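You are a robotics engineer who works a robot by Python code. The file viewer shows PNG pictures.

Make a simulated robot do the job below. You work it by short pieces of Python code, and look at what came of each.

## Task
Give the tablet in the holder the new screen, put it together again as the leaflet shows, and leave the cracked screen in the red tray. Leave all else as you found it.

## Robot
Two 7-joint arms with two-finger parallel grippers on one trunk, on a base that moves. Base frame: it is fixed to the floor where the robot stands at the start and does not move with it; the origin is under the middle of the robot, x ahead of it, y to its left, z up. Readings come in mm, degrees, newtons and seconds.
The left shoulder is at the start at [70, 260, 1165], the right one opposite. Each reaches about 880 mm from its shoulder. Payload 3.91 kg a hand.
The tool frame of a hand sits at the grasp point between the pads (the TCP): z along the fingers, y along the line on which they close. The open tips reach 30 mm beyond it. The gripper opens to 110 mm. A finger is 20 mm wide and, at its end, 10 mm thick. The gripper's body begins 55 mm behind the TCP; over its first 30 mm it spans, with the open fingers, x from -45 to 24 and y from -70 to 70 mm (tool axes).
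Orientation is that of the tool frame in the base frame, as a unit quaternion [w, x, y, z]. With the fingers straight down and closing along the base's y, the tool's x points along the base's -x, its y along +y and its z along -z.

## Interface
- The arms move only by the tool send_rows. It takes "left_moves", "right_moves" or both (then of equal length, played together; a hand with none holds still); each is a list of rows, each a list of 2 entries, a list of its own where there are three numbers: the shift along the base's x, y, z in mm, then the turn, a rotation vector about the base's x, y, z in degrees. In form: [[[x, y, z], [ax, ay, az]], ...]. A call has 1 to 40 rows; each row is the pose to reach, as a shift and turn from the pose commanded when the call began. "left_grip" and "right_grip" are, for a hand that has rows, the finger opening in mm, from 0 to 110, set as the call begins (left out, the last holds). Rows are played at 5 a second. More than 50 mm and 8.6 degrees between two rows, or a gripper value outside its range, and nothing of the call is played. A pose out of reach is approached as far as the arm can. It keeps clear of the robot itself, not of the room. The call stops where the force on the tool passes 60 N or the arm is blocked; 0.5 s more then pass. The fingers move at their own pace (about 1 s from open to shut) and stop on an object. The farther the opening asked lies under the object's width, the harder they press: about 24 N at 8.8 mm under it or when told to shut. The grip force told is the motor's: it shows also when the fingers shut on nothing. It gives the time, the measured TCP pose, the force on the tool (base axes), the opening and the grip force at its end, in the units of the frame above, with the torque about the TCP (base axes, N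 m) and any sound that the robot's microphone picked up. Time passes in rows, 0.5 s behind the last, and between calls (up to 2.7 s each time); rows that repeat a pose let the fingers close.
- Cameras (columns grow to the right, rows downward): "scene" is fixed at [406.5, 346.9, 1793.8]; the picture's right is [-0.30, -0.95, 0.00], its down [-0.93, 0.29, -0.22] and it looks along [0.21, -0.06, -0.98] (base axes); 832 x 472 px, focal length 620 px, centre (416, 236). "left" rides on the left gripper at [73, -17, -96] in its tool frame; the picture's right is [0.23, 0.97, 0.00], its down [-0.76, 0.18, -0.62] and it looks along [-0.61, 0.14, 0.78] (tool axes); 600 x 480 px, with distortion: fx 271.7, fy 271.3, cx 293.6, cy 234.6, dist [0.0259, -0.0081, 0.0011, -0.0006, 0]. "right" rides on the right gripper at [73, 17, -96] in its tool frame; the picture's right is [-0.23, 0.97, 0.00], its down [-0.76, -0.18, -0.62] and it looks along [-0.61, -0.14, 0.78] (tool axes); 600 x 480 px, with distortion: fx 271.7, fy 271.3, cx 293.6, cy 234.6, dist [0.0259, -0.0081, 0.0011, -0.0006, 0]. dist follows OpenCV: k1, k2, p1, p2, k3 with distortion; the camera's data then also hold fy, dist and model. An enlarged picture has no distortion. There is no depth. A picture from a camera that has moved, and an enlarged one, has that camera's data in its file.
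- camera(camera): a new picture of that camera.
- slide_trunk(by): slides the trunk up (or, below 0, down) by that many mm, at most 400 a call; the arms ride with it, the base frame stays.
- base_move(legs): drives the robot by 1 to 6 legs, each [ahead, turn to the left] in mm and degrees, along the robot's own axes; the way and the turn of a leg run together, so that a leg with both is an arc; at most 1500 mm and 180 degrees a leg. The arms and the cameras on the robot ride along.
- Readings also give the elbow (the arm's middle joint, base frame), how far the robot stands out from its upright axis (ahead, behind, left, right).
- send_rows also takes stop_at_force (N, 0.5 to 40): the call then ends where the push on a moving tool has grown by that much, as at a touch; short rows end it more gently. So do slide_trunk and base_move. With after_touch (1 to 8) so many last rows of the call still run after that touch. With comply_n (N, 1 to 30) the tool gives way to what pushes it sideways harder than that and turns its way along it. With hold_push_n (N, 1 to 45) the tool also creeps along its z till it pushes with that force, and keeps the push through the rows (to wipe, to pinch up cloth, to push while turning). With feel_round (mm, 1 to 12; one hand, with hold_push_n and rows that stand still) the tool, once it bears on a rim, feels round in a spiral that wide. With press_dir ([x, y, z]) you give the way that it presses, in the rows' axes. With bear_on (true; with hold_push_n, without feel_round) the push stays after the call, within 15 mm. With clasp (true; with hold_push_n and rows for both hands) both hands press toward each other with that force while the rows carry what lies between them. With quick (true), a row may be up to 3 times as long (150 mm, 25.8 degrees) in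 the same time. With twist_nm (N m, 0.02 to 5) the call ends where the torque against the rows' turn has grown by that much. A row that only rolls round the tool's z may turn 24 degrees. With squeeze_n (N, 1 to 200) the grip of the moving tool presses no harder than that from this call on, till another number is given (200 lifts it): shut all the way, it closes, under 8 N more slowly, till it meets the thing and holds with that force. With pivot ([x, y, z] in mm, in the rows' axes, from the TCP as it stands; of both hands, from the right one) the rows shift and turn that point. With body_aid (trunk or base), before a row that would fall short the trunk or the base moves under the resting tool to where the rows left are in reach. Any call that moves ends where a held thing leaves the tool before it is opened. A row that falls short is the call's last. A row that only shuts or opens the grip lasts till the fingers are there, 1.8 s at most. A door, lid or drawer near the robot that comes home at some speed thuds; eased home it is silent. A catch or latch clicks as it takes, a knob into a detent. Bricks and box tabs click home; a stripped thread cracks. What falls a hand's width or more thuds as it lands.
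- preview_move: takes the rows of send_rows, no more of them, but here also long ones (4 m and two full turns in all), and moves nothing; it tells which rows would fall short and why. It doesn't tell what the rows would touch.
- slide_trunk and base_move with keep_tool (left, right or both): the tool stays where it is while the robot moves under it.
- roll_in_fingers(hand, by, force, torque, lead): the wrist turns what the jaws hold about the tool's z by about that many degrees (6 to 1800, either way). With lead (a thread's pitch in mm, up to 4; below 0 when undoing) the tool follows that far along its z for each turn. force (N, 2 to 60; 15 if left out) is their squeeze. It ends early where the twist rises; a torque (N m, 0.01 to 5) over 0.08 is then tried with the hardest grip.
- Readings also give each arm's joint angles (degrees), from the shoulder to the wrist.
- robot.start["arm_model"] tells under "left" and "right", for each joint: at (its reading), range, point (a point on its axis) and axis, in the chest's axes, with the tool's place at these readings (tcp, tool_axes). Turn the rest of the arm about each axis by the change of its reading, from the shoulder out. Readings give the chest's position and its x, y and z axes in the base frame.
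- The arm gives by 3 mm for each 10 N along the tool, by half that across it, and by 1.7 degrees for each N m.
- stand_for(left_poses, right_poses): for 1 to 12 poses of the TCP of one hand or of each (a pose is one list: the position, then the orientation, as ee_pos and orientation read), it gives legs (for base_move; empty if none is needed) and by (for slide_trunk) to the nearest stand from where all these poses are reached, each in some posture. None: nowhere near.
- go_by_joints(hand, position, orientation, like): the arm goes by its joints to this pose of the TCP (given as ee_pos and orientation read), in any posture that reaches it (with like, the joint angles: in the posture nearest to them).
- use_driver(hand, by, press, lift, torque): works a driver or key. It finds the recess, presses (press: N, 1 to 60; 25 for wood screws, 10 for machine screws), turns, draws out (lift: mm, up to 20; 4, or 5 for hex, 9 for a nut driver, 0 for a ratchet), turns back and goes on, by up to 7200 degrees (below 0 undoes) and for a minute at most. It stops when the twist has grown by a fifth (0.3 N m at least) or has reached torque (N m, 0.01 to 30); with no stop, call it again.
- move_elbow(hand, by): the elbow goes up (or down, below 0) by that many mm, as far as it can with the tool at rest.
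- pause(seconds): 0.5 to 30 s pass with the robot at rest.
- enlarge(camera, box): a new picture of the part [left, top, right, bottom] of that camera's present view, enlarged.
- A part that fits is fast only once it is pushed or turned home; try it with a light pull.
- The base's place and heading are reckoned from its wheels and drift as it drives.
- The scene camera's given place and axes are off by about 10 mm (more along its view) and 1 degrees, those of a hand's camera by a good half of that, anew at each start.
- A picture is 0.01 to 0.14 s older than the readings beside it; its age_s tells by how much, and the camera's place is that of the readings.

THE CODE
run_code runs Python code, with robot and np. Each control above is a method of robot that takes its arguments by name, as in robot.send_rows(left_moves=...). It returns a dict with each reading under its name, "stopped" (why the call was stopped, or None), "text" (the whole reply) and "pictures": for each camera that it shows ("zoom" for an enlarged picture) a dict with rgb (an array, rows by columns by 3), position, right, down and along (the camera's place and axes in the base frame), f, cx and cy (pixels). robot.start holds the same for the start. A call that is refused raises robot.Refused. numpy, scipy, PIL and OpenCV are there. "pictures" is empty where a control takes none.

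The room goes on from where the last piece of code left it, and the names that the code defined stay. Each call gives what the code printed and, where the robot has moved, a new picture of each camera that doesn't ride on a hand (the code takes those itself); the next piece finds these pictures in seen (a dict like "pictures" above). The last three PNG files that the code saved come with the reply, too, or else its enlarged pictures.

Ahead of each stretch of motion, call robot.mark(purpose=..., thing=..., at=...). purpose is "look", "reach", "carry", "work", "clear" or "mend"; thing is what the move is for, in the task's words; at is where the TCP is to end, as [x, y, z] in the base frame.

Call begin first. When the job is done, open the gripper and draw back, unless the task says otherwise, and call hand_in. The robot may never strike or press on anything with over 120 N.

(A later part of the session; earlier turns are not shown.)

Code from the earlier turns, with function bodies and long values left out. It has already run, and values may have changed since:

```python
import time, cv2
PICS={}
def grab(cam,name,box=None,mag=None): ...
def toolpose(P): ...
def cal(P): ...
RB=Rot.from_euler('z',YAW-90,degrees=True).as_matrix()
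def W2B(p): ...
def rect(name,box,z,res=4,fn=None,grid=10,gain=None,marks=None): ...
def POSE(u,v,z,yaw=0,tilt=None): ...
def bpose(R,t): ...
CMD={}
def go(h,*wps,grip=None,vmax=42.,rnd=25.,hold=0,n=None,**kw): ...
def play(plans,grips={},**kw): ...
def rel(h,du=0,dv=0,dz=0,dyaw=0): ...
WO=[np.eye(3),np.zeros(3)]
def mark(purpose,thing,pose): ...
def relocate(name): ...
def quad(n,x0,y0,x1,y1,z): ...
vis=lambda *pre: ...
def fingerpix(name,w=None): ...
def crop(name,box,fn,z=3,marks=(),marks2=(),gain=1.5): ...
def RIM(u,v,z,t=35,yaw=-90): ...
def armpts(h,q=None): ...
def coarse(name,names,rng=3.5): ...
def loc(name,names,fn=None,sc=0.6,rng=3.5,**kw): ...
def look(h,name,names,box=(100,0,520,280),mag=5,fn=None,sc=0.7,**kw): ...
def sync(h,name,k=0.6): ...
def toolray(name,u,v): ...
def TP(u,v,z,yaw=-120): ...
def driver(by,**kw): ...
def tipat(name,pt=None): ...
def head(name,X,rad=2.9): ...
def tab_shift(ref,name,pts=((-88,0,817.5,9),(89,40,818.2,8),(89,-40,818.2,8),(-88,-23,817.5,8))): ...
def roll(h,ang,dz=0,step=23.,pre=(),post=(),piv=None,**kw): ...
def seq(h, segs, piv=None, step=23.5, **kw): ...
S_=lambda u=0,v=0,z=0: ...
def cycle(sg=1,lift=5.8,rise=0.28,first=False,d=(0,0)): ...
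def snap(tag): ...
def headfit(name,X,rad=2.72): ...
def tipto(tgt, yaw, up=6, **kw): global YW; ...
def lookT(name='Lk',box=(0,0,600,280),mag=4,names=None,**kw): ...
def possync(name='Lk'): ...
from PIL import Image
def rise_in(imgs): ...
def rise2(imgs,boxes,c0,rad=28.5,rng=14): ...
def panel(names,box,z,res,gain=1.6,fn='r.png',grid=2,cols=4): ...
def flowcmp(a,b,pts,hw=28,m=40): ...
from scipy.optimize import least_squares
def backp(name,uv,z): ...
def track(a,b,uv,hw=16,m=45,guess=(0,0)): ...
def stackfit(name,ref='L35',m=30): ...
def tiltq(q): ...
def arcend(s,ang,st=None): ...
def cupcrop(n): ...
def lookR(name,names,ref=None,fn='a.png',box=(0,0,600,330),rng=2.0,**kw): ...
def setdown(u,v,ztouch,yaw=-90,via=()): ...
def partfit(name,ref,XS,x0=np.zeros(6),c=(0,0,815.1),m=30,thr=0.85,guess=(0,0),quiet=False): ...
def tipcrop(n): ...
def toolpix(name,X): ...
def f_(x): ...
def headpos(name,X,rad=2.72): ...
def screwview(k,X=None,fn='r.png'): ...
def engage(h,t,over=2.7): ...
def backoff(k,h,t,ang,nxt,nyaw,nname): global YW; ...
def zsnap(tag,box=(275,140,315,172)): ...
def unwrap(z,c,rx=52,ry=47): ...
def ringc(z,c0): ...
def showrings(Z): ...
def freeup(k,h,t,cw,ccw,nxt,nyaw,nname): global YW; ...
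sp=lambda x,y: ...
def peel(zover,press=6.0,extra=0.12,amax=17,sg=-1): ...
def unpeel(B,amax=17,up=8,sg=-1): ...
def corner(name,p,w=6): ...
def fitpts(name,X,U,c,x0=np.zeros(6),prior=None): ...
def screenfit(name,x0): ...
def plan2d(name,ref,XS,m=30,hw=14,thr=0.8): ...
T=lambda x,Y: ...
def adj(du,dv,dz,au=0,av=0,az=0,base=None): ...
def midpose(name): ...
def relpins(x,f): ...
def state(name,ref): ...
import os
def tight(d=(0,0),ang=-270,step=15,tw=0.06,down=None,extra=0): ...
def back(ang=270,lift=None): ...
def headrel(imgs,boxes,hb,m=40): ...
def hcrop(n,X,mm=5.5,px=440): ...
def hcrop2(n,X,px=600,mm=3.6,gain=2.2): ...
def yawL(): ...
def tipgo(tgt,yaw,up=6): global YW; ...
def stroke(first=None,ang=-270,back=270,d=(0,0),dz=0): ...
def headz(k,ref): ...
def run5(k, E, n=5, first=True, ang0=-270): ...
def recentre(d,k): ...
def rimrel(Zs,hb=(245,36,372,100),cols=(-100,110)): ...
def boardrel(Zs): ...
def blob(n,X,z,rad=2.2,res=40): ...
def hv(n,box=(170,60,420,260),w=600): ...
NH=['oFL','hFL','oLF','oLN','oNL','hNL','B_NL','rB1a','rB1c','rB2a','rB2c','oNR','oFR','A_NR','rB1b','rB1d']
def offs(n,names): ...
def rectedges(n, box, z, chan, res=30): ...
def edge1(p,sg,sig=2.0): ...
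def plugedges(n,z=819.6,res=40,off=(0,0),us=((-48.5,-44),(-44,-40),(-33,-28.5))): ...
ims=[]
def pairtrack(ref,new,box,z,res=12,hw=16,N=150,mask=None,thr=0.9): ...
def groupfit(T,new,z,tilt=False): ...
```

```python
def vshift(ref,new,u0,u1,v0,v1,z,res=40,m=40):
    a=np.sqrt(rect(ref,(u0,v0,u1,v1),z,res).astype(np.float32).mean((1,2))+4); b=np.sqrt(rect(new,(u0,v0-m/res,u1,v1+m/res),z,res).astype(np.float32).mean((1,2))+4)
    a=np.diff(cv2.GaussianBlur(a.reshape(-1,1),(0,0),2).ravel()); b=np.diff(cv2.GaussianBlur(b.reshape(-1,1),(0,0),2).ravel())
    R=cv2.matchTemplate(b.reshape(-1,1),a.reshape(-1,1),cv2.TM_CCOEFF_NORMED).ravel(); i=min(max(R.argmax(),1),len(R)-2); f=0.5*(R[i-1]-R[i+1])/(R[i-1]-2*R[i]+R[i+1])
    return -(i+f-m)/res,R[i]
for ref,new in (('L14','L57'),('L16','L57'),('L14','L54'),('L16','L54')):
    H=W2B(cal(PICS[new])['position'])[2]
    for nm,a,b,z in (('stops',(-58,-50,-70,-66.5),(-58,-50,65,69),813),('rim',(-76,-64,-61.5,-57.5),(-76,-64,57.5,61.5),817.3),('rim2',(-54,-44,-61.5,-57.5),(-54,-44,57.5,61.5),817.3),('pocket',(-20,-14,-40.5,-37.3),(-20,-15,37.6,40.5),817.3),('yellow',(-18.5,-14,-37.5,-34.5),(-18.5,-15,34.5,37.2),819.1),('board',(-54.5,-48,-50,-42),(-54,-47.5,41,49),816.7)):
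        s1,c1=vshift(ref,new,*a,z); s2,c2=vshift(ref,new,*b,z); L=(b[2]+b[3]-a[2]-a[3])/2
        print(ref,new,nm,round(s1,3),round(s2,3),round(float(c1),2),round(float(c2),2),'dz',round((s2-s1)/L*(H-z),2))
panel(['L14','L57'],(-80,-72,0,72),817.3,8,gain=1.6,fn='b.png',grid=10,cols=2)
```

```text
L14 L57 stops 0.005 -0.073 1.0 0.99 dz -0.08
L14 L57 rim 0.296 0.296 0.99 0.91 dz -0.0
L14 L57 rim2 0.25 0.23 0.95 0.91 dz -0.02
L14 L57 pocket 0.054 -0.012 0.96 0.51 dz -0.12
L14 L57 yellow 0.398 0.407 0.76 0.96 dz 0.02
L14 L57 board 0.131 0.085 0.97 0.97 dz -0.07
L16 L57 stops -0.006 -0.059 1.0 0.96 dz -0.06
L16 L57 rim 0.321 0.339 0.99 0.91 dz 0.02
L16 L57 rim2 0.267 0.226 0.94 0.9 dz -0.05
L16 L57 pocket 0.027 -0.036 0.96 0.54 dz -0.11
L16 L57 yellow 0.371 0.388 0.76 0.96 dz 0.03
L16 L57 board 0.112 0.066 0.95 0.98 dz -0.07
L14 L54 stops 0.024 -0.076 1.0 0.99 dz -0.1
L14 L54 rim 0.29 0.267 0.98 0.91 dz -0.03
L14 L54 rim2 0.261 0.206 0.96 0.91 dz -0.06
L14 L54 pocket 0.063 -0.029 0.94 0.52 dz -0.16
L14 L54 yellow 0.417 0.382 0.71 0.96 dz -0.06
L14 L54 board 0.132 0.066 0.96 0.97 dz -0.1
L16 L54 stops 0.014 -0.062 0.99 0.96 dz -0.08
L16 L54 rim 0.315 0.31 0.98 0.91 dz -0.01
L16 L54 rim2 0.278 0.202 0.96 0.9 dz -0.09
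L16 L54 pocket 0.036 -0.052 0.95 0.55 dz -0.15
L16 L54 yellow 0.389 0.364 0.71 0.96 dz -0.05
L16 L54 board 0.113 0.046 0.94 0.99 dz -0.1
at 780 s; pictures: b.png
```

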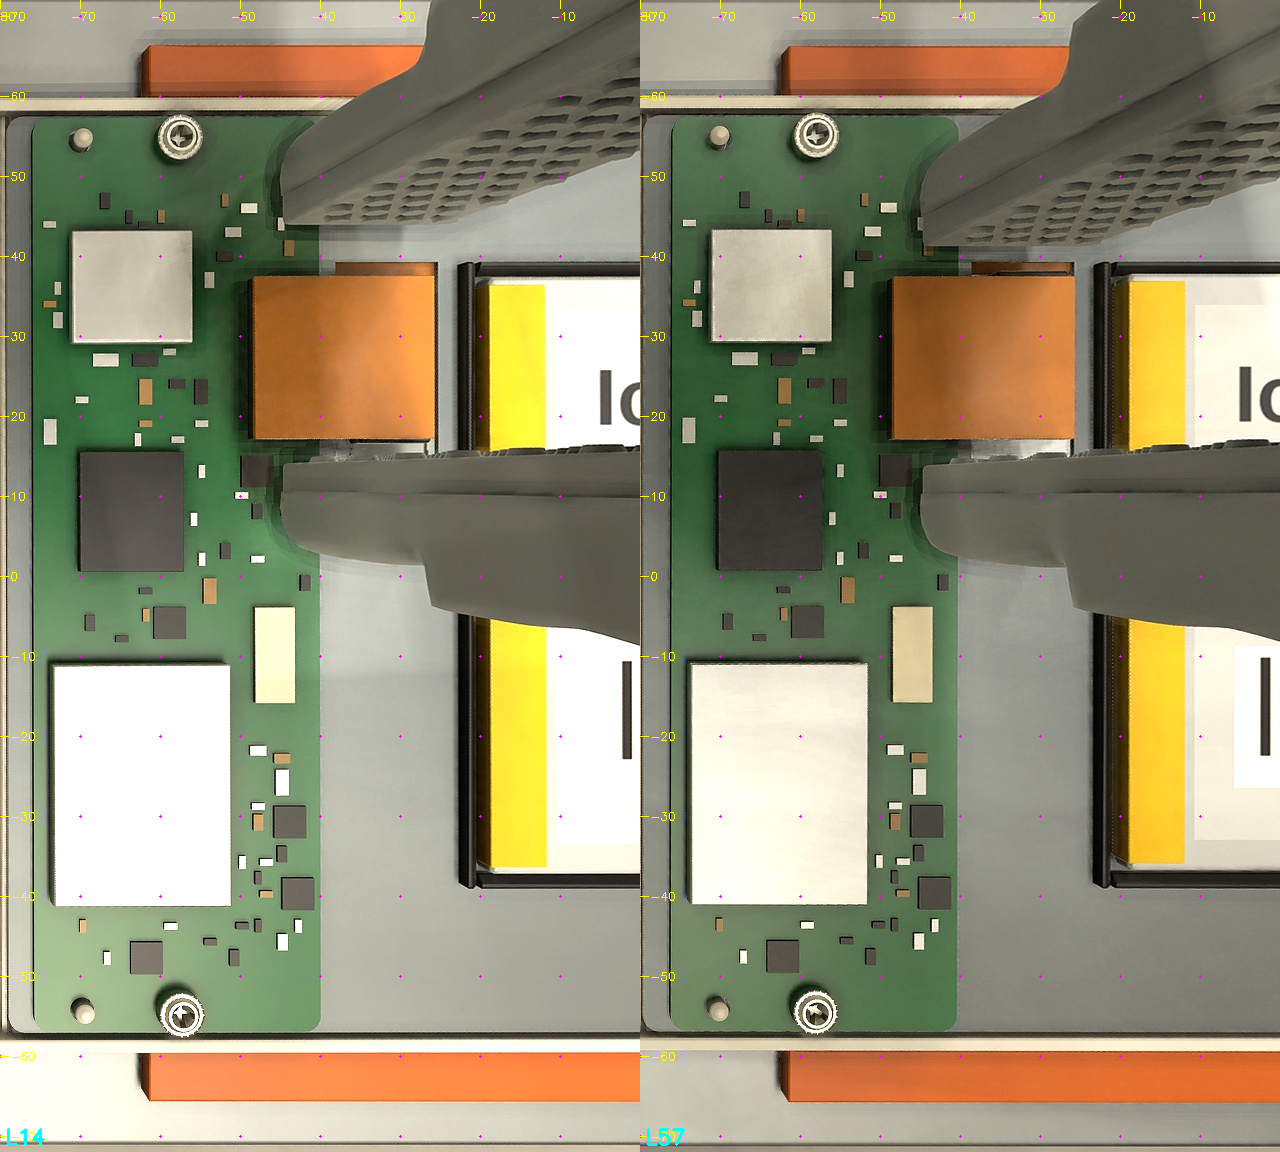

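```python
def ringshift(ref,new,X,z,res=30):
    box=(X[0]-4.5,X[1]-4.5,X[0]+4.5,X[1]+4.5); A=np.sqrt(rect(ref,box,z,res)[...,0].astype(np.float32)+4); B=np.sqrt(rect(new,box,z,res)[...,0].astype(np.float32)+4)
    def fit(g):
        g=cv2.GaussianBlur(g,(0,0),2); a=np.radians(np.arange(0,360,4)); c=np.array([4.5*res]*2)
        for it in range(4):
            rr=np.arange(2.1,3.3,0.02)*res; P=cv2.remap(g,(c[0]+np.outer(np.cos(a),rr)).astype(np.float32),(c[1]+np.outer(np.sin(a),rr)).astype(np.float32),cv2.INTER_LINEAR)
            d=-np.diff(P,axis=1); r_=rr[d.argmax(1)]; w=np.clip(d.max(1)/np.median(d.max(1)),0,1)
            s=least_squares(lambda x:w*(x[0]*np.cos(a)+x[1]*np.sin(a)+x[2]-r_),[0,0,2.7*res],loss='cauchy',f_scale=1.5); c=c+s.x[:2]
        return np.array([c[0],-c[1]])/res
    return fit(B)-fit(A)
for ref,new in (('L14','L57'),('L16','L57'),('L14','L54'),('L16','L54'),('L15','L56')):
    a=ringshift(ref,new,(-57.8,54.9),817.7); b=ringshift(ref,new,(-57.7,-54.6),817.7); H=W2B(cal(PICS[new])['position'])[2]
    print(ref,new,a.round(2),b.round(2),'heads dz',round((a[1]-b[1])/109.3*(H-817.7),2))
rowsI=[]
for n in ['L22','L28','L23','L27','L47','L48','Lk']:
    im=rect(n,(-31.4 if n!='L23' else -32.1,12,-30.2 if n!='L23' else -30.9,43),816.9,50).astype(float); p=im.mean(1)[::-1]
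    C=W2B(cal(PICS[n])['position']); s=np.repeat((255*(p/255)**0.7)[None],100,0).astype(np.uint8).copy()
    cv2.putText(s,'%s wv %.2f'%(n,(27-C[1])/(C[2]-817.6)),(500,60),0,0.7,(0,0,255),2)
    for a in range(13,43): cv2.line(s,((a-12)*50,0),((a-12)*50,10),(255,0,0),1); cv2.putText(s,str(a),((a-12)*50-10,24),0,0.4,(255,0,0),1)
    rowsI.append(s); g=cv2.GaussianBlur(p.mean(1).reshape(-1,1),(0,0),2.5).ravel(); d=np.diff(g)
    print(n,[(float(round(12+(i+1.5)/50,2)),int(round(d[i]*10))) for i in range(2,len(d)-2) if abs(d[i])>2.4 and abs(d[i])>=abs(d[i-1]) and abs(d[i])>abs(d[i+1])])
Image.fromarray(np.vstack(rowsI)).save('a.png')
```

```text
L14 L57 [-0.45  0.23] [-0.79  0.34] heads dz -0.13
L16 L57 [-0.38  0.25] [-0.78  0.32] heads dz -0.09
L14 L54 [-0.49  0.21] [-0.82  0.34] heads dz -0.16
L16 L54 [-0.41  0.22] [-0.81  0.32] heads dz -0.12
L15 L56 [-0.45  0.23] [-0.82  0.31] heads dz -0.1
L22 [(16.31, -106), (16.51, 30), (16.97, 61), (18.59, -25), (18.83, 153), (19.07, -46), (35.57, -115), (35.79, 27), (37.45, -46), (37.67, 85), (38.99, -68), (39.25, 87)]
L28 [(16.29, -117), (16.49, 24), (16.95, 73), (18.83, 160), (19.05, -53), (35.55, -120), (37.41, -44), (37.67, 94), (38.97, -68), (39.23, 87)]
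L23 [(14.91, -68), (15.11, 66), (16.65, -105), (16.89, 41), (18.73, 73), (35.37, -68), (37.31, -33), (37.63, 30), (39.71, 34)]
L27 [(14.81, -75), (15.01, 61), (16.55, -111), (16.77, 36), (18.61, 78), (35.29, -83), (37.25, -36), (37.55, 27), (39.67, 34)]
L47 [(14.59, 121), (16.93, -183), (17.25, -28), (17.49, 67), (19.35, 139), (36.07, -156), (37.99, -62), (38.21, 114), (39.25, -78), (39.45, 105)]
L48 [(15.61, -55), (16.05, 101), (16.79, 51), (17.07, -140), (17.35, 25), (18.81, -25), (19.07, 101), (35.75, -116), (36.01, 28), (37.69, -42), (39.09, 24), (40.41, 33)]
Lk [(15.41, -87), (15.73, 118), (16.75, 34), (17.03, -124), (17.33, 31), (19.03, 76), (35.71, -94), (37.69, -38), (38.75, 58), (40.21, 34)]
at 780 s; pictures: a.png
```

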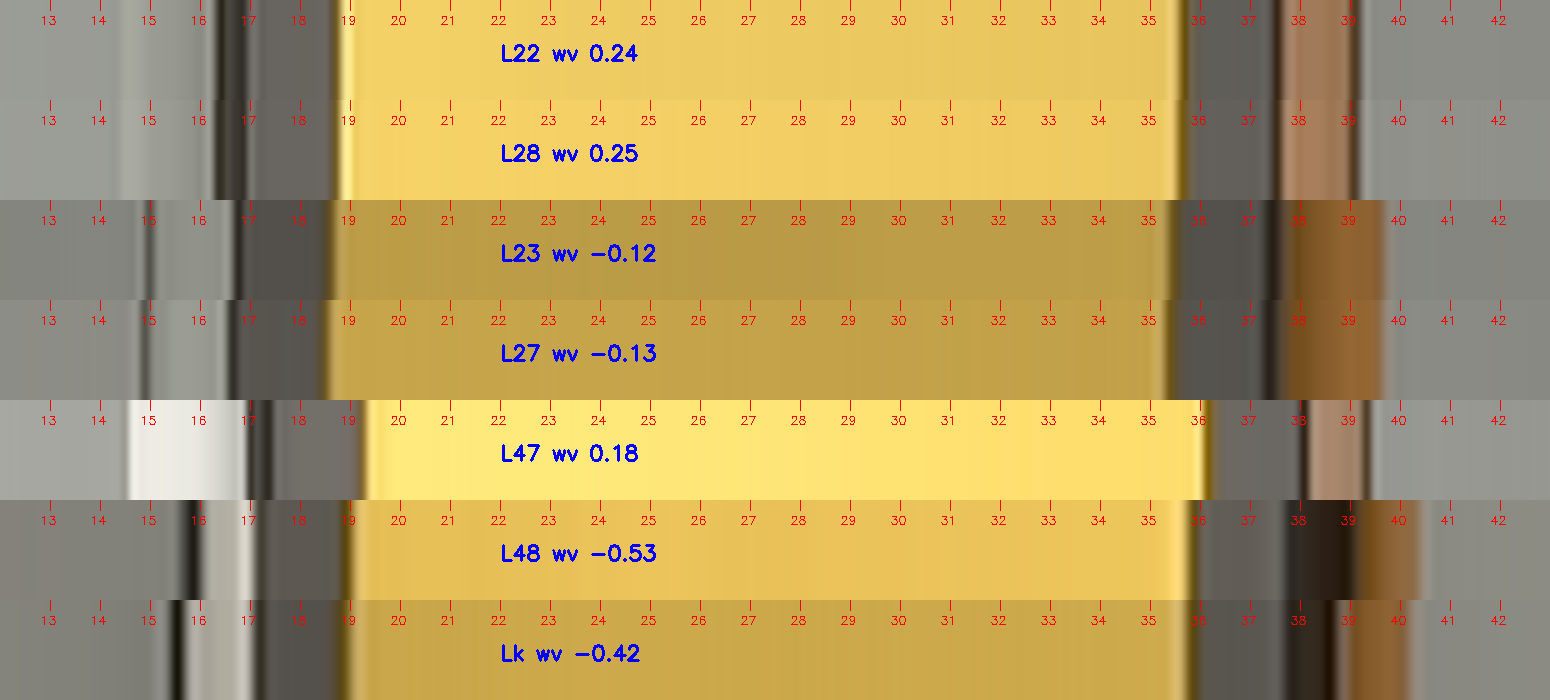

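```python
sync('left','L59',0.5)
mark('mend','plug',POSE(-38.6,27.0,850,-90.1))
r=play({'left':[POSE(-38.6,26.9,z,-90.1) for z in(856.5,853,851,850.5)]},{})
P=look('left','L62',NH,box=(0,0,600,330),mag=4,prior=(3,3,3,.15,.15,.3)); sync('left','L62',0.0)
z0=W2B(CMD['left'][0])[2]
def stepz(dz,**kw):
    q=rel('left',0,0,dz); r=play({'left':[q]*3},{},**kw); f=RB.T@WO[0]@np.array(r.get('left_mean force',r['left_ft_force'])); print('    mean',f.round(2),r.get('heard')); return r,f
r,f=stepz(849.2-z0)
for i in range(5):
    if r.get('heard'): break
    r,f=stepz(-0.5)
```

```text
left at [-37.58  27.99 850.83 -90.1    0.02   0.06] cmd [-38.6  26.9 850.5 -90.1   0.    0. ] F [-0.8  0.5  0.4] T [-0.02 -0.04 -0.01] w 3.4 gf 0.2
  t 781.2 stopped:  []
L62 good 8 of 11 rms 0.81 delta [-0.45 -0.48 -0.08  0.    0.1   0.01] tool [-38.19  27.52 850.63 -90.09   0.02   0.16]
left at [-37.44  28.23 850.34 -90.11   0.02   0.05] cmd [-38.19  27.52 849.2  -90.1    0.     0.  ] F [-0.6  0.4  3.1] T [-0.03  0.04 -0.03] w 3.4 gf 0.0
  t 781.9 stopped:  ['heard: snap']
    mean [-0.4  -0.36  2.93] snap
at 782 s; pictures: scene, 4126_zoom.png, 4127_zoom.png, 4128_zoom.png
```

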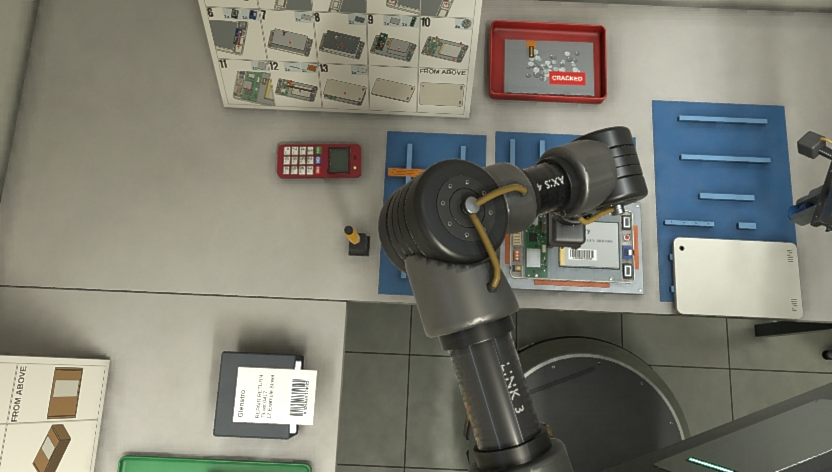

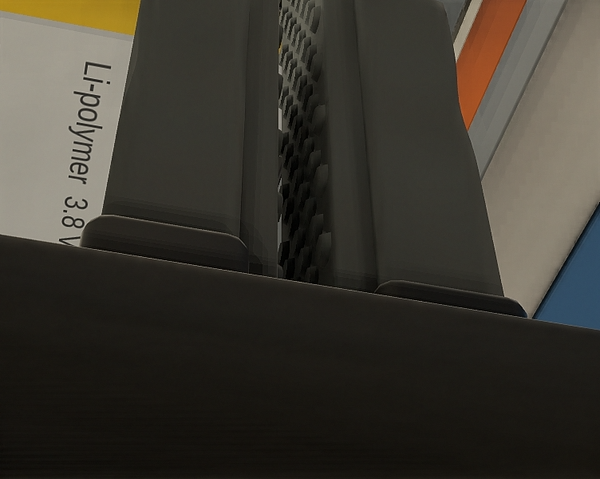

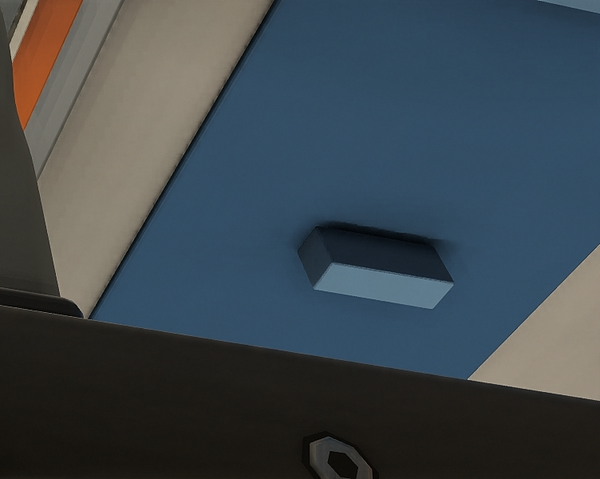

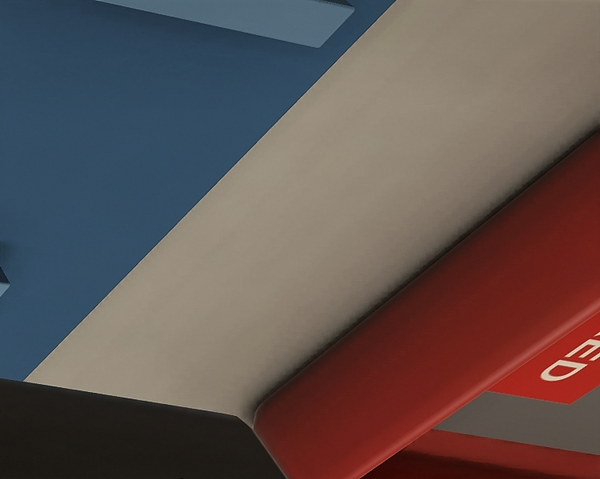

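```python
def ledge(n):
    p=rect(n,(-56,21,-46,33),819.6,40).astype(np.float32).mean(0); g=cv2.GaussianBlur((p[:,0]).reshape(-1,1),(0,0),2.0).ravel(); d=np.diff(g)
    e=[(float(round(-56+(i+.5)/40,2)),int(round(d[i]*10))) for i in range(200,300) if d[i]>2.5 and abs(d[i])>=abs(d[i-1]) and abs(d[i])>abs(d[i+1])]
    p=rect(n,(-59,31,-55,40),818,40).astype(np.float32).mean(0); c=-59+edge1(p[:,0],-1)/40
    ch=lambda im:(im[...,0].astype(np.float32)-im[...,2]); p=ch(rect(n,(-49.5,36,-49.0,38.2),819.6,40)).mean(1); far=38.2-edge1(p,1)/40
    p=rect(n,(-68,41,-60,45),818,40).astype(np.float32).mean(1); cv_=45-edge1(p[:,0],1)/40
    print(n,e,'left-chip',round(e[0][0]-c,2) if e else None,'far-chip',round(far-cv_,2))
P=look('left','L63',NH,box=(0,0,600,330),mag=5,prior=(3,3,3,.15,.15,.3))
for n in('L14','L57','L59','L62','L63'): ledge(n)
for i in range(4):
    r,f=stepz(0.4)
    if r.get('heard') or f[2]<0.25: break
P=look('left','L64',NH,box=(0,0,600,330),mag=5,prior=(3,3,3,.15,.15,.3)); ledge('L64')
Image.fromarray(hv('L64',(210,110,380,246),900)).save('b.png')
```

```text
L63 good 7 of 10 rms 0.74 delta [-0.65 -0.36 -0.21 -0.03  0.01  0.01] tool [-38.11  27.83 850.11 -90.1   -0.01   0.06]
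L14 [(-49.51, 63), (-49.24, 55)] left-chip 6.78 far-chip -5.96
L57 [(-49.61, 53), (-49.34, 43)] left-chip 6.76 far-chip -6.17
L59 [(-49.69, 43), (-49.39, 78)] left-chip 6.69 far-chip -6.0
L62 [(-49.69, 50)] left-chip 6.68 far-chip -6.0
L63 [(-49.61, 58)] left-chip 6.76 far-chip -6.01
left at [-37.45  28.22 850.33 -90.11   0.02   0.06] cmd [-38.19  27.52 849.6  -90.1    0.     0.  ] F [-0.3 -0.   1.9] T [-0.01 -0.   -0.03] w 3.4 gf 0.0
  t 782.6 stopped:  []
    mean [-0.64 -0.6   3.35] None
left at [-37.45  28.22 850.33 -90.11   0.02   0.06] cmd [-38.19  27.52 850.   -90.1    0.     0.  ] F [-0.7 -0.5  3.1] T [-0.03 -0.02  0.  ] w 3.4 gf 0.1
  t 783.3 stopped:  []
    mean [-0.24 -0.47  3.22] None
left at [-37.37  28.23 850.42 -90.11   0.     0.07] cmd [-38.19  27.52 850.4  -90.1    0.     0.  ] F [ 0.7 -1.   0.4] T [-0.03 -0.01 -0.05] w 3.4 gf 0.0
  t 784.0 stopped:  []
    mean [-0.24 -0.58  0.38] None
left at [-37.41  28.32 850.41 -90.11   0.     0.07] cmd [-38.19  27.52 850.8  -90.1    0.     0.  ] F [-1.2 -0.6  0.8] T [ 0.03 -0.01 -0.02] w 3.4 gf 0.1
  t 784.7 stopped:  []
    mean [-0.26 -0.26  0.63] None
L64 good 8 of 10 rms 1.21 delta [-0.46 -0.55 -0.05  0.03  0.1   0.03] tool [-38.04  27.87 850.24 -90.08   0.04   0.17]
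L64 [(-49.59, 58)] left-chip 6.75 far-chip -6.01
at 785 s; pictures: scene, b.png
```

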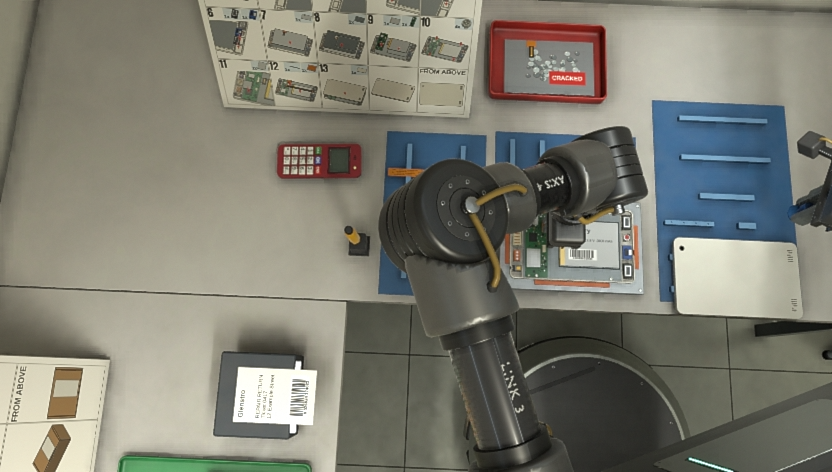

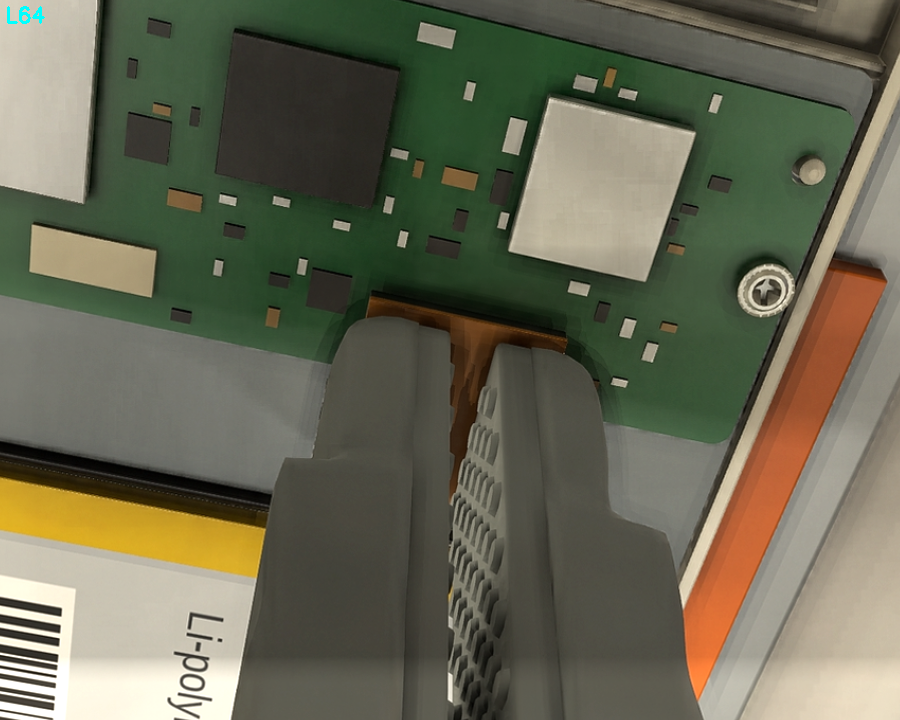

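```python
mark('clear','plug',rel('left',0,0,7))
r=play({'left':[rel('left',0,0,d) for d in(0.5,1.0,1.6,2.6,4.5,7)]},{})
P=look('left','L65',NH,box=(0,0,600,330),mag=5,prior=(3,3,3,.15,.15,.3)); ledge('L65')
Image.fromarray(hv('L65',(210,110,380,246),900)).save('b.png')
```

```text
left at [-37.41  27.56 857.17 -90.19   0.04   0.11] cmd [-38.19  27.52 857.8  -90.1    0.     0.  ] F [-0.4  0.4 -1.2] T [ 0.03 -0.01 -0.02] w 3.4 gf 0.1
  t 786.2 stopped:  []
L65 good 8 of 12 rms 0.56 delta [-0.48 -0.08  0.63  0.    0.03  0.08] tool [-37.97  27.57 857.77 -90.11   0.04   0.14]
L65 [(-49.56, 61), (-49.29, 51)] left-chip 6.77 far-chip -5.98
at 786 s; pictures: scene, b.png
```

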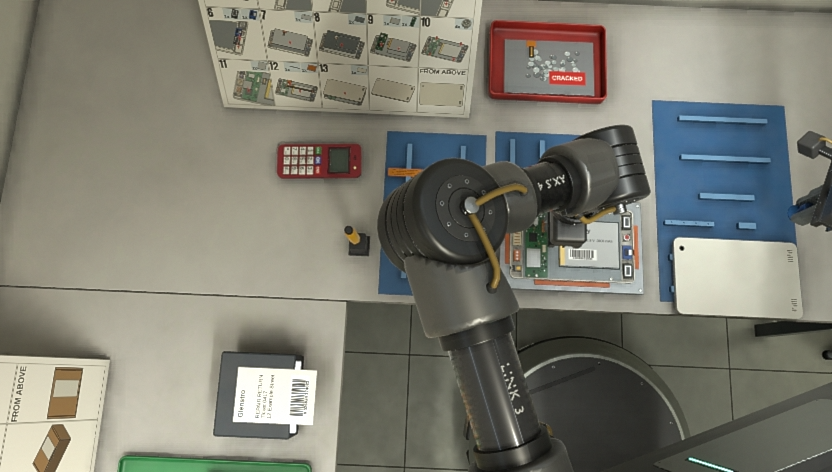

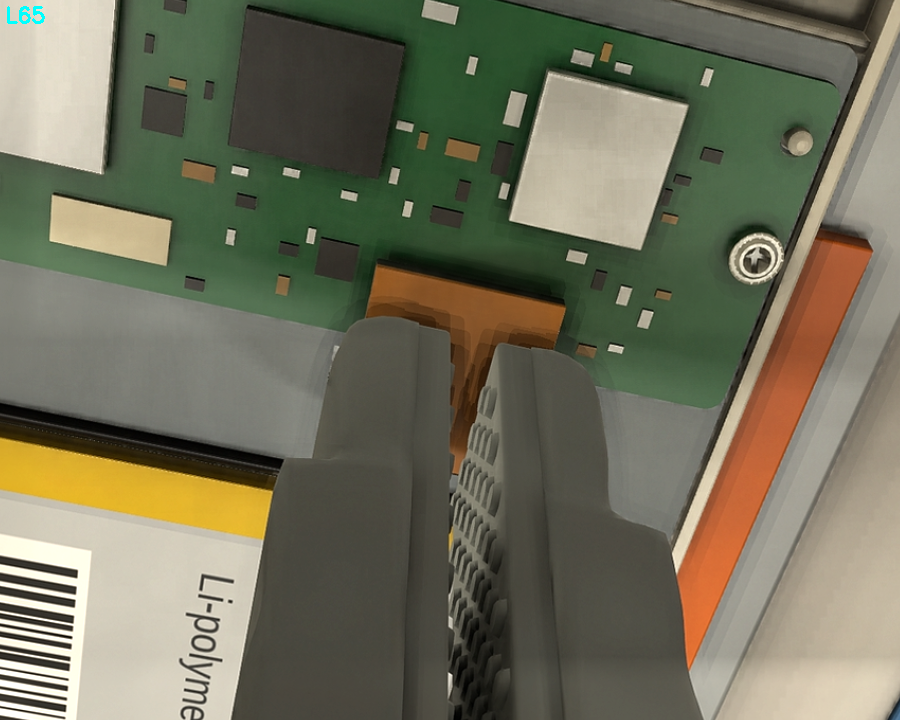

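```python
sync('left','L65',0.5)
hov=POSE(-288.8,110.3,845.5,-90); mark('reach','ribbon',hov)
r=go('left',POSE(-46,29.5,873,-90),POSE(-284,108.7,868,-90),hov,grip=22,vmax=40,rnd=18)
NR_=['rA1a','rA1c','rA1b','rA1d','rA2a','rA2c','rA2b','rA2d','A_FL','A_FR','t_NR','t_NL','A_NL','A_NR']
P=look('left','L66',NR_,box=(0,0,600,400),mag=4,fn='a.png',sc=0.6,prior=(3,3,3,.15,.15,.3))
rect('L66',(-310,95,-155,125),811,10,'r.png',grid=5,gain=1.3)
grab('scene','S12',box=[490,180,660,310],mag=6); panel(['S6','S12'],(-112,-72,112,72),818,6,gain=1.0,fn='b.png',grid=20,cols=1)
```

```text
left at [-289.86  110.68  844.03  -90.1    -0.21   -0.15] cmd [-288.8  110.3  845.5  -90.     0.     0. ] F [1.1 0.4 0. ] T [ 0.01 -0.02 -0.04] w 22.3 gf 0.1
  t 788.6 stopped:  []
L66 good 6 of 7 rms 0.95 delta [-0.6  -0.9   1.97  0.11 -0.03  0.08] tool [-290.44  110.07  846.07  -90.02   -0.1    -0.17]
at 789 s; pictures: scene, a.png, r.png, b.png
```

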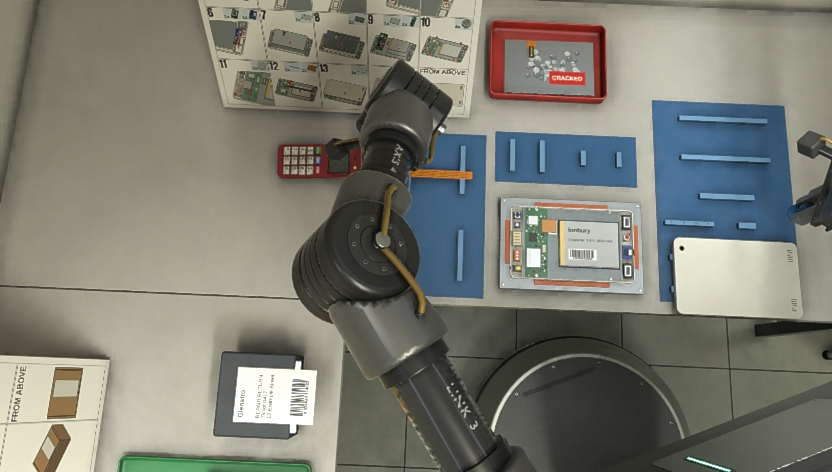

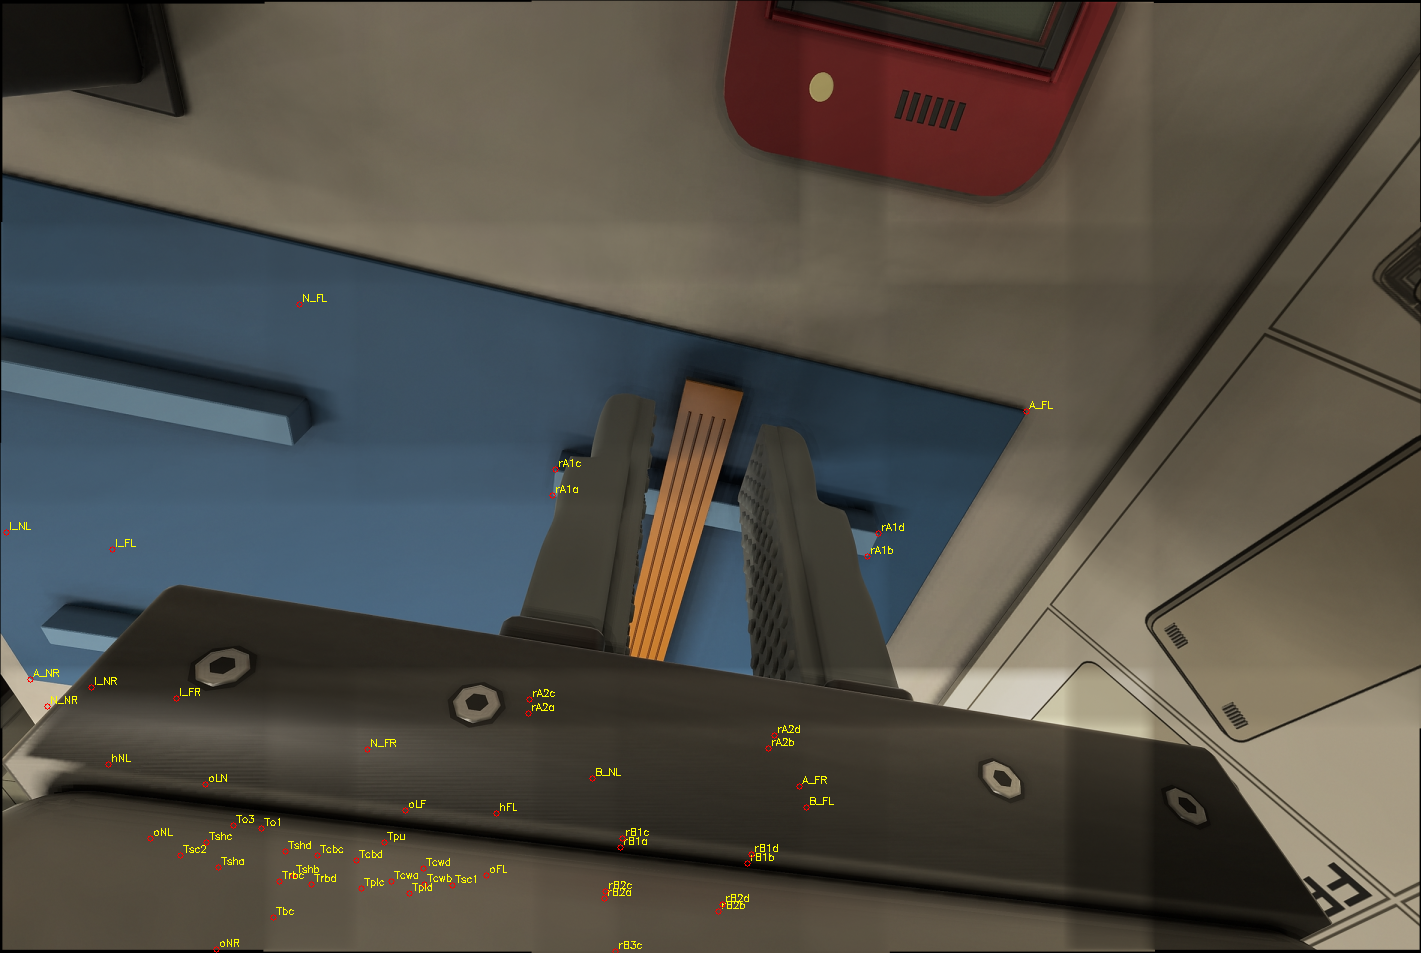

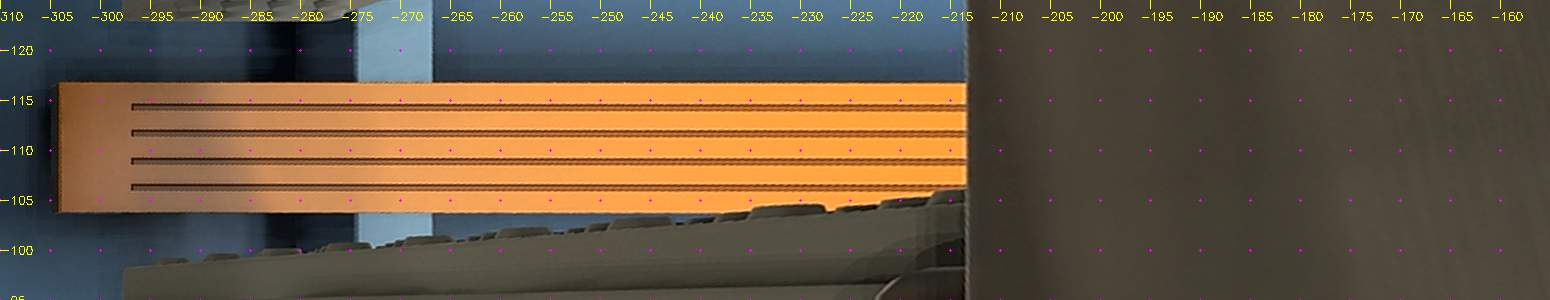

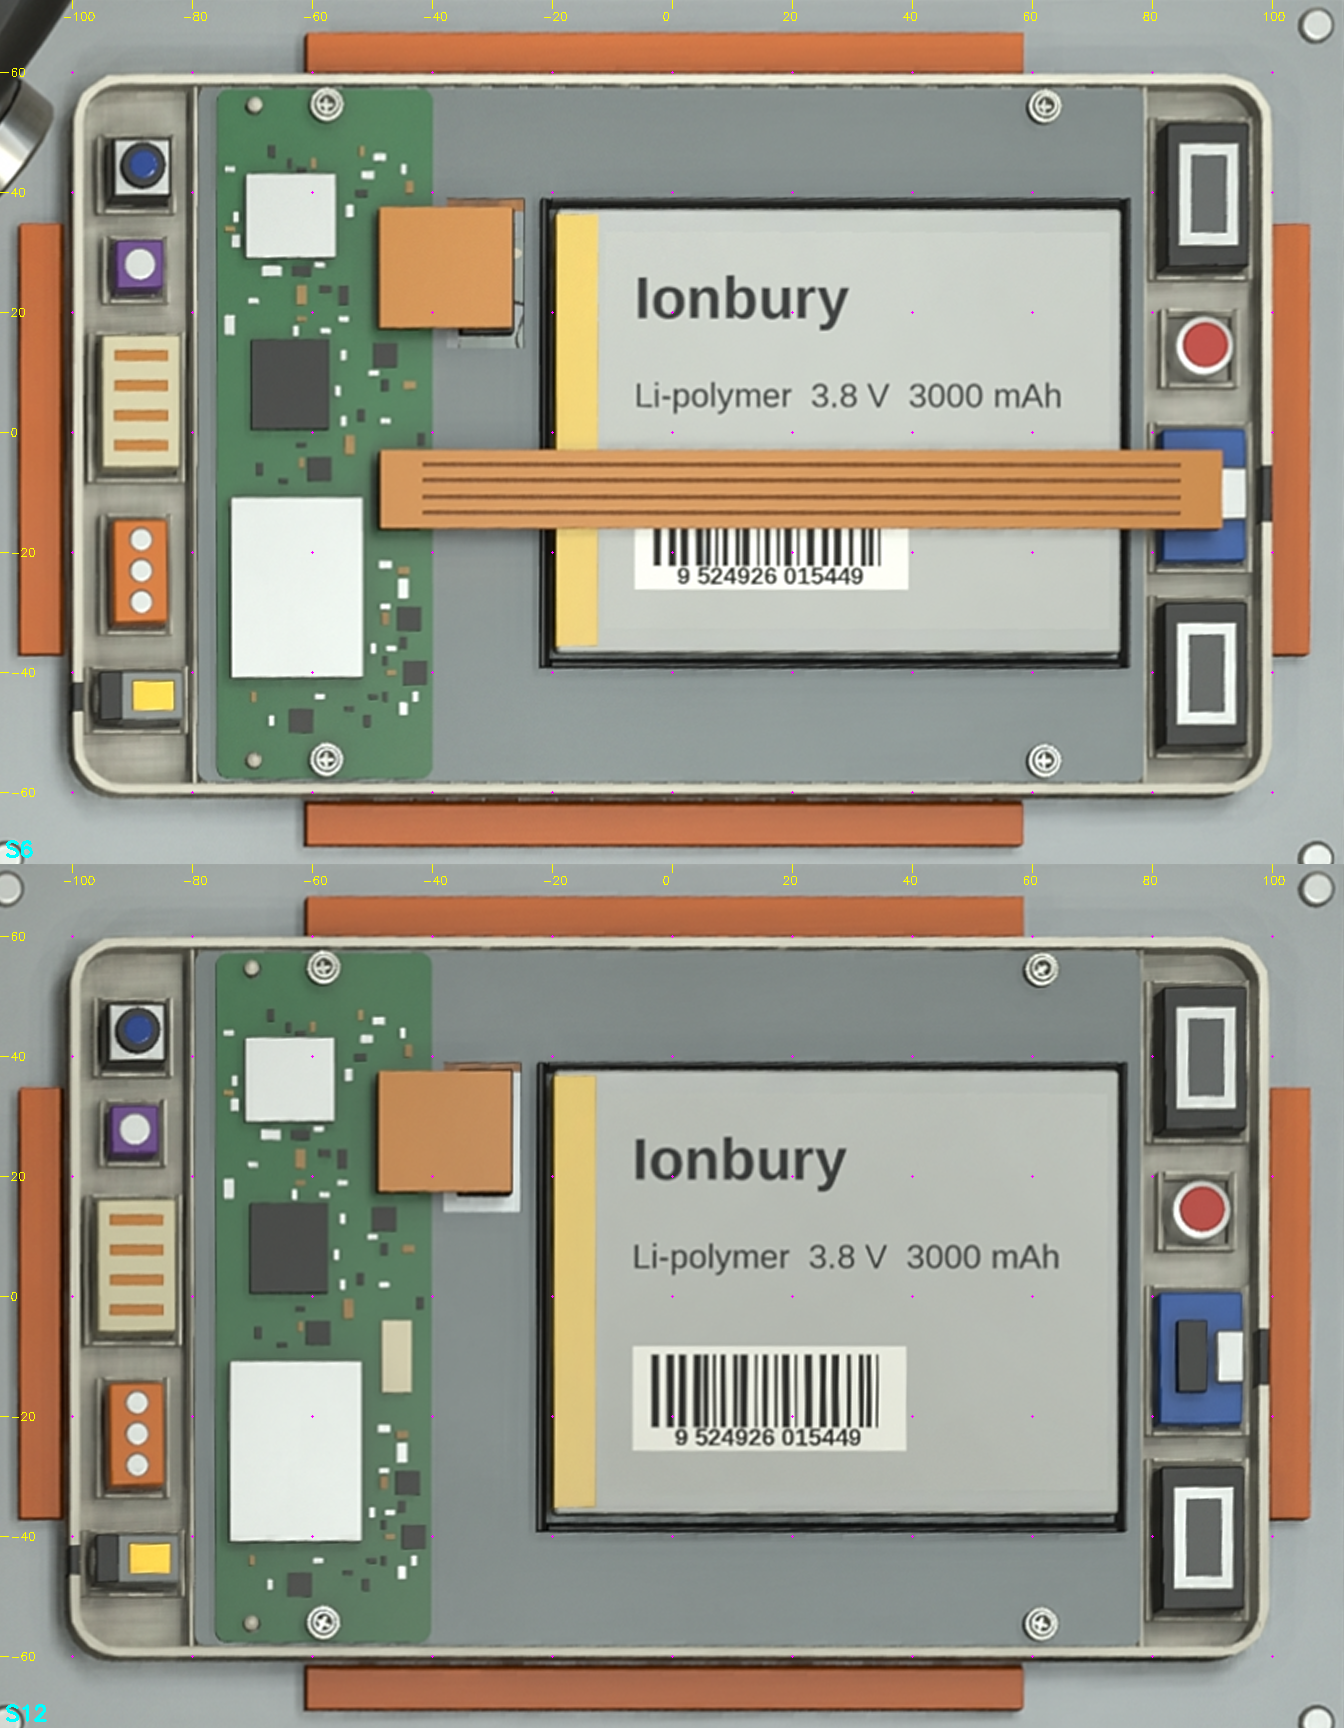

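```python
sync('left','L66',0.6)
tg=POSE(-289.1,110.25,838.7,-90); mark('reach','ribbon',tg)
r=go('left',tg,vmax=6,n=3)
P=look('left','L67',NR_,box=(0,0,600,330),mag=4,prior=(3,3,3,.15,.15,.3)); b=bpose(*toolpose(PICS['L67']))
sync('left','L67',0.6)
q=POSE(-289.1,110.25,838.7,-90) if np.abs(b[:3]-[-289.1,110.25,838.7]).max()>0.7 else CMD['left']
r=play({'left':[q]*4},{'left':0},squeeze_n=18)
P=look('left','L68',NR_,box=(0,0,600,330),mag=4,prior=(3,3,3,.15,.15,.3))
Image.fromarray(np.hstack([hv(n,(210,110,380,290),800) for n in('L68','L12')])).save('a.png')
```

```text
left at [-286.28  111.45  837.81  -90.01   -0.11   -0.19] cmd [-289.1   110.25  838.7   -90.     -0.     -0.  ] F [ 0.  -0.3 -0.2] T [ 0.01  0.03 -0.02] w 22.3 gf 0.1
  t 789.5 stopped:  []
L67 good 7 of 8 rms 1.15 delta [-2.87 -0.54  0.63 -0.07  0.   -0.31] tool [-289.07  110.4   838.42  -90.32   -0.18   -0.19]
left at [-288.49  111.45  837.94  -90.02   -0.16   -0.15] cmd [-289.07  110.4   838.42  -90.19   -0.11   -0.11] F [ 0.5  0.2 -0.2] T [-0.    0.01  0.03] w 12.3 gf 17.1
  t 791.1 stopped:  []
L68 good 5 of 7 rms 0.67 delta [-0.19 -0.76  1.13  0.01 -0.02 -0.01] tool [-288.65  110.69  839.11  -90.03   -0.16   -0.17]
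at 791 s; pictures: scene, a.png
```

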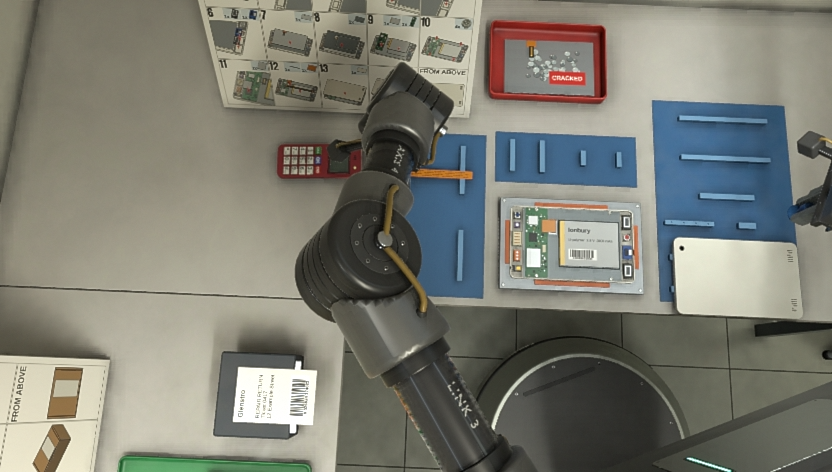

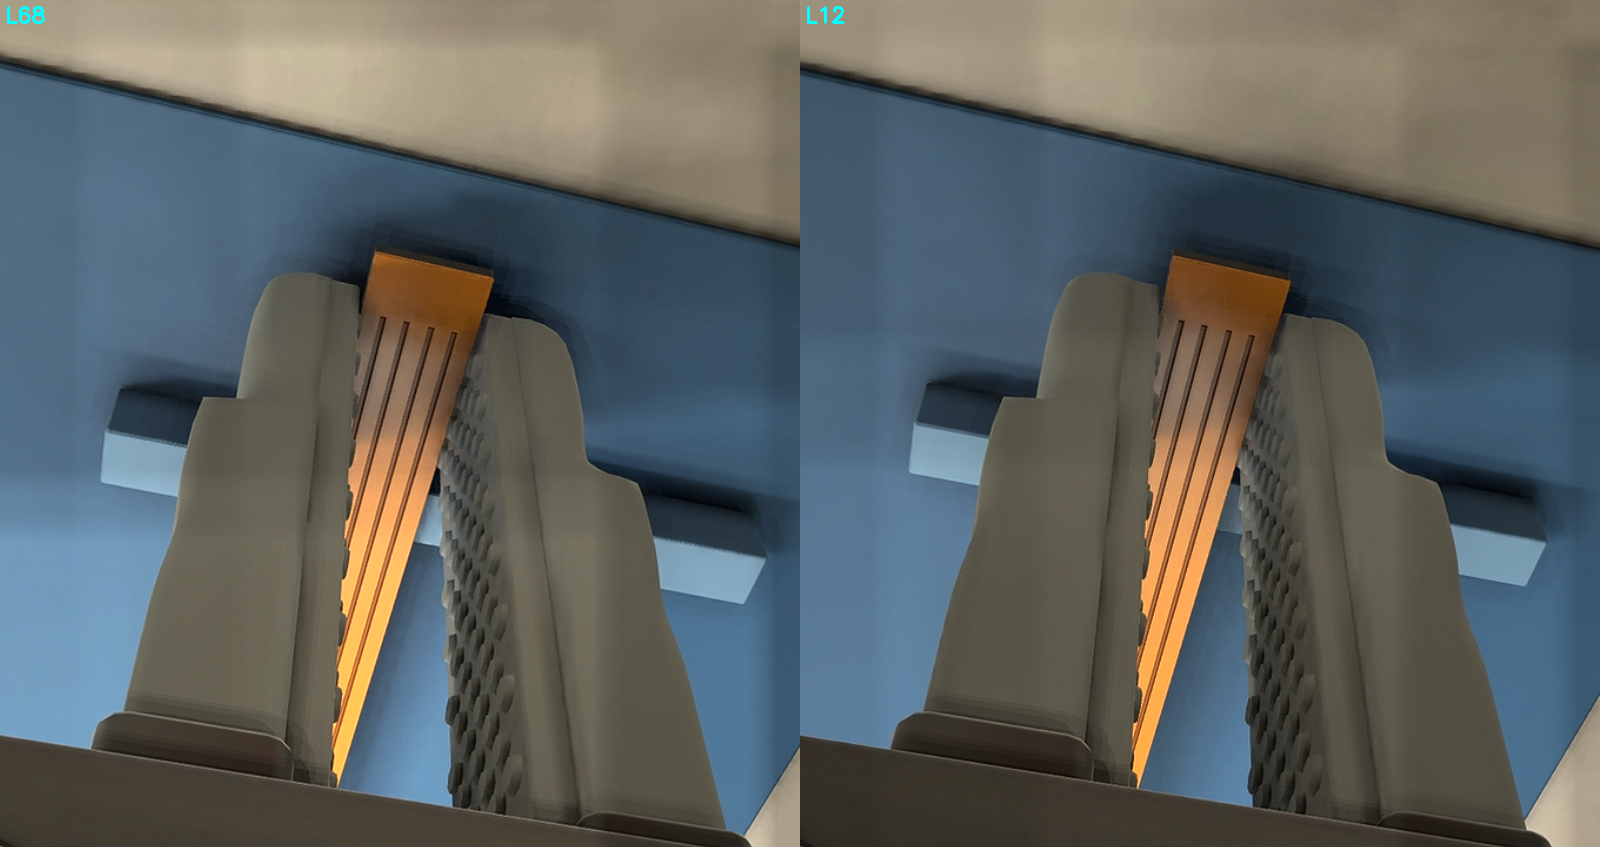

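```python
sync('left','L68',0.5)
hov=POSE(-34.1,-9.8,851.6,-90.1); mark('carry','ribbon',POSE(-34.1,-9.8,847.6,-90.1))
r=go('left',POSE(-286,109.4,866,-90),POSE(-38,-8,872,-90.1),hov,vmax=36,rnd=18)
NH2=NH+['rB3a','rB3c','hNR']
P=look('left','L69',NH2,box=(0,0,600,330),mag=5,fn='a.png',sc=0.5,prior=(3,3,3,.15,.15,.3))
grab('scene','S13',box=[490,180,660,310],mag=6)
print(bpose(*toolpose(PICS['L9'])),bpose(*toolpose(PICS['L8'])))
a=rect('L69',(-56,-24,44,4),823.8,15,'t1.png',grid=5,gain=1.3); b=rect('L8',(-56,-24,44,4),820.1,15,'t2.png',grid=5,gain=1.3); c=rect('S13',(5,-24,105,4),823.8,15,'t3.png',grid=5); d=rect('S6',(5,-24,105,4),820.1,15,'t4.png',grid=5)
Image.fromarray(np.vstack([np.array(Image.open('t%d.png'%i)) for i in(1,2,3,4)])).save('b.png'); [os.remove('t%d.png'%i) for i in(1,2,3,4)]
```

```text
left at [-34.23  -8.66 850.29 -90.07  -0.06   0.07] cmd [-34.1  -9.8 851.6 -90.1   0.    0. ] F [ 0.4  0.8 -0.4] T [-0.01  0.03  0.  ] w 12.3 gf 17.5
  t 793.8 stopped:  []
L69 good 9 of 12 rms 0.56 delta [ 0.15 -1.32 -0.67  0.08 -0.12  0.07] tool [-33.89  -9.76 849.79 -90.     0.01  -0.05]
[-34.27 -10.   847.57 -89.7    0.25   0.48] [-34.53  -8.9  847.9  -90.15  -0.29   0.23]
at 794 s; pictures: scene, a.png, b.png
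```

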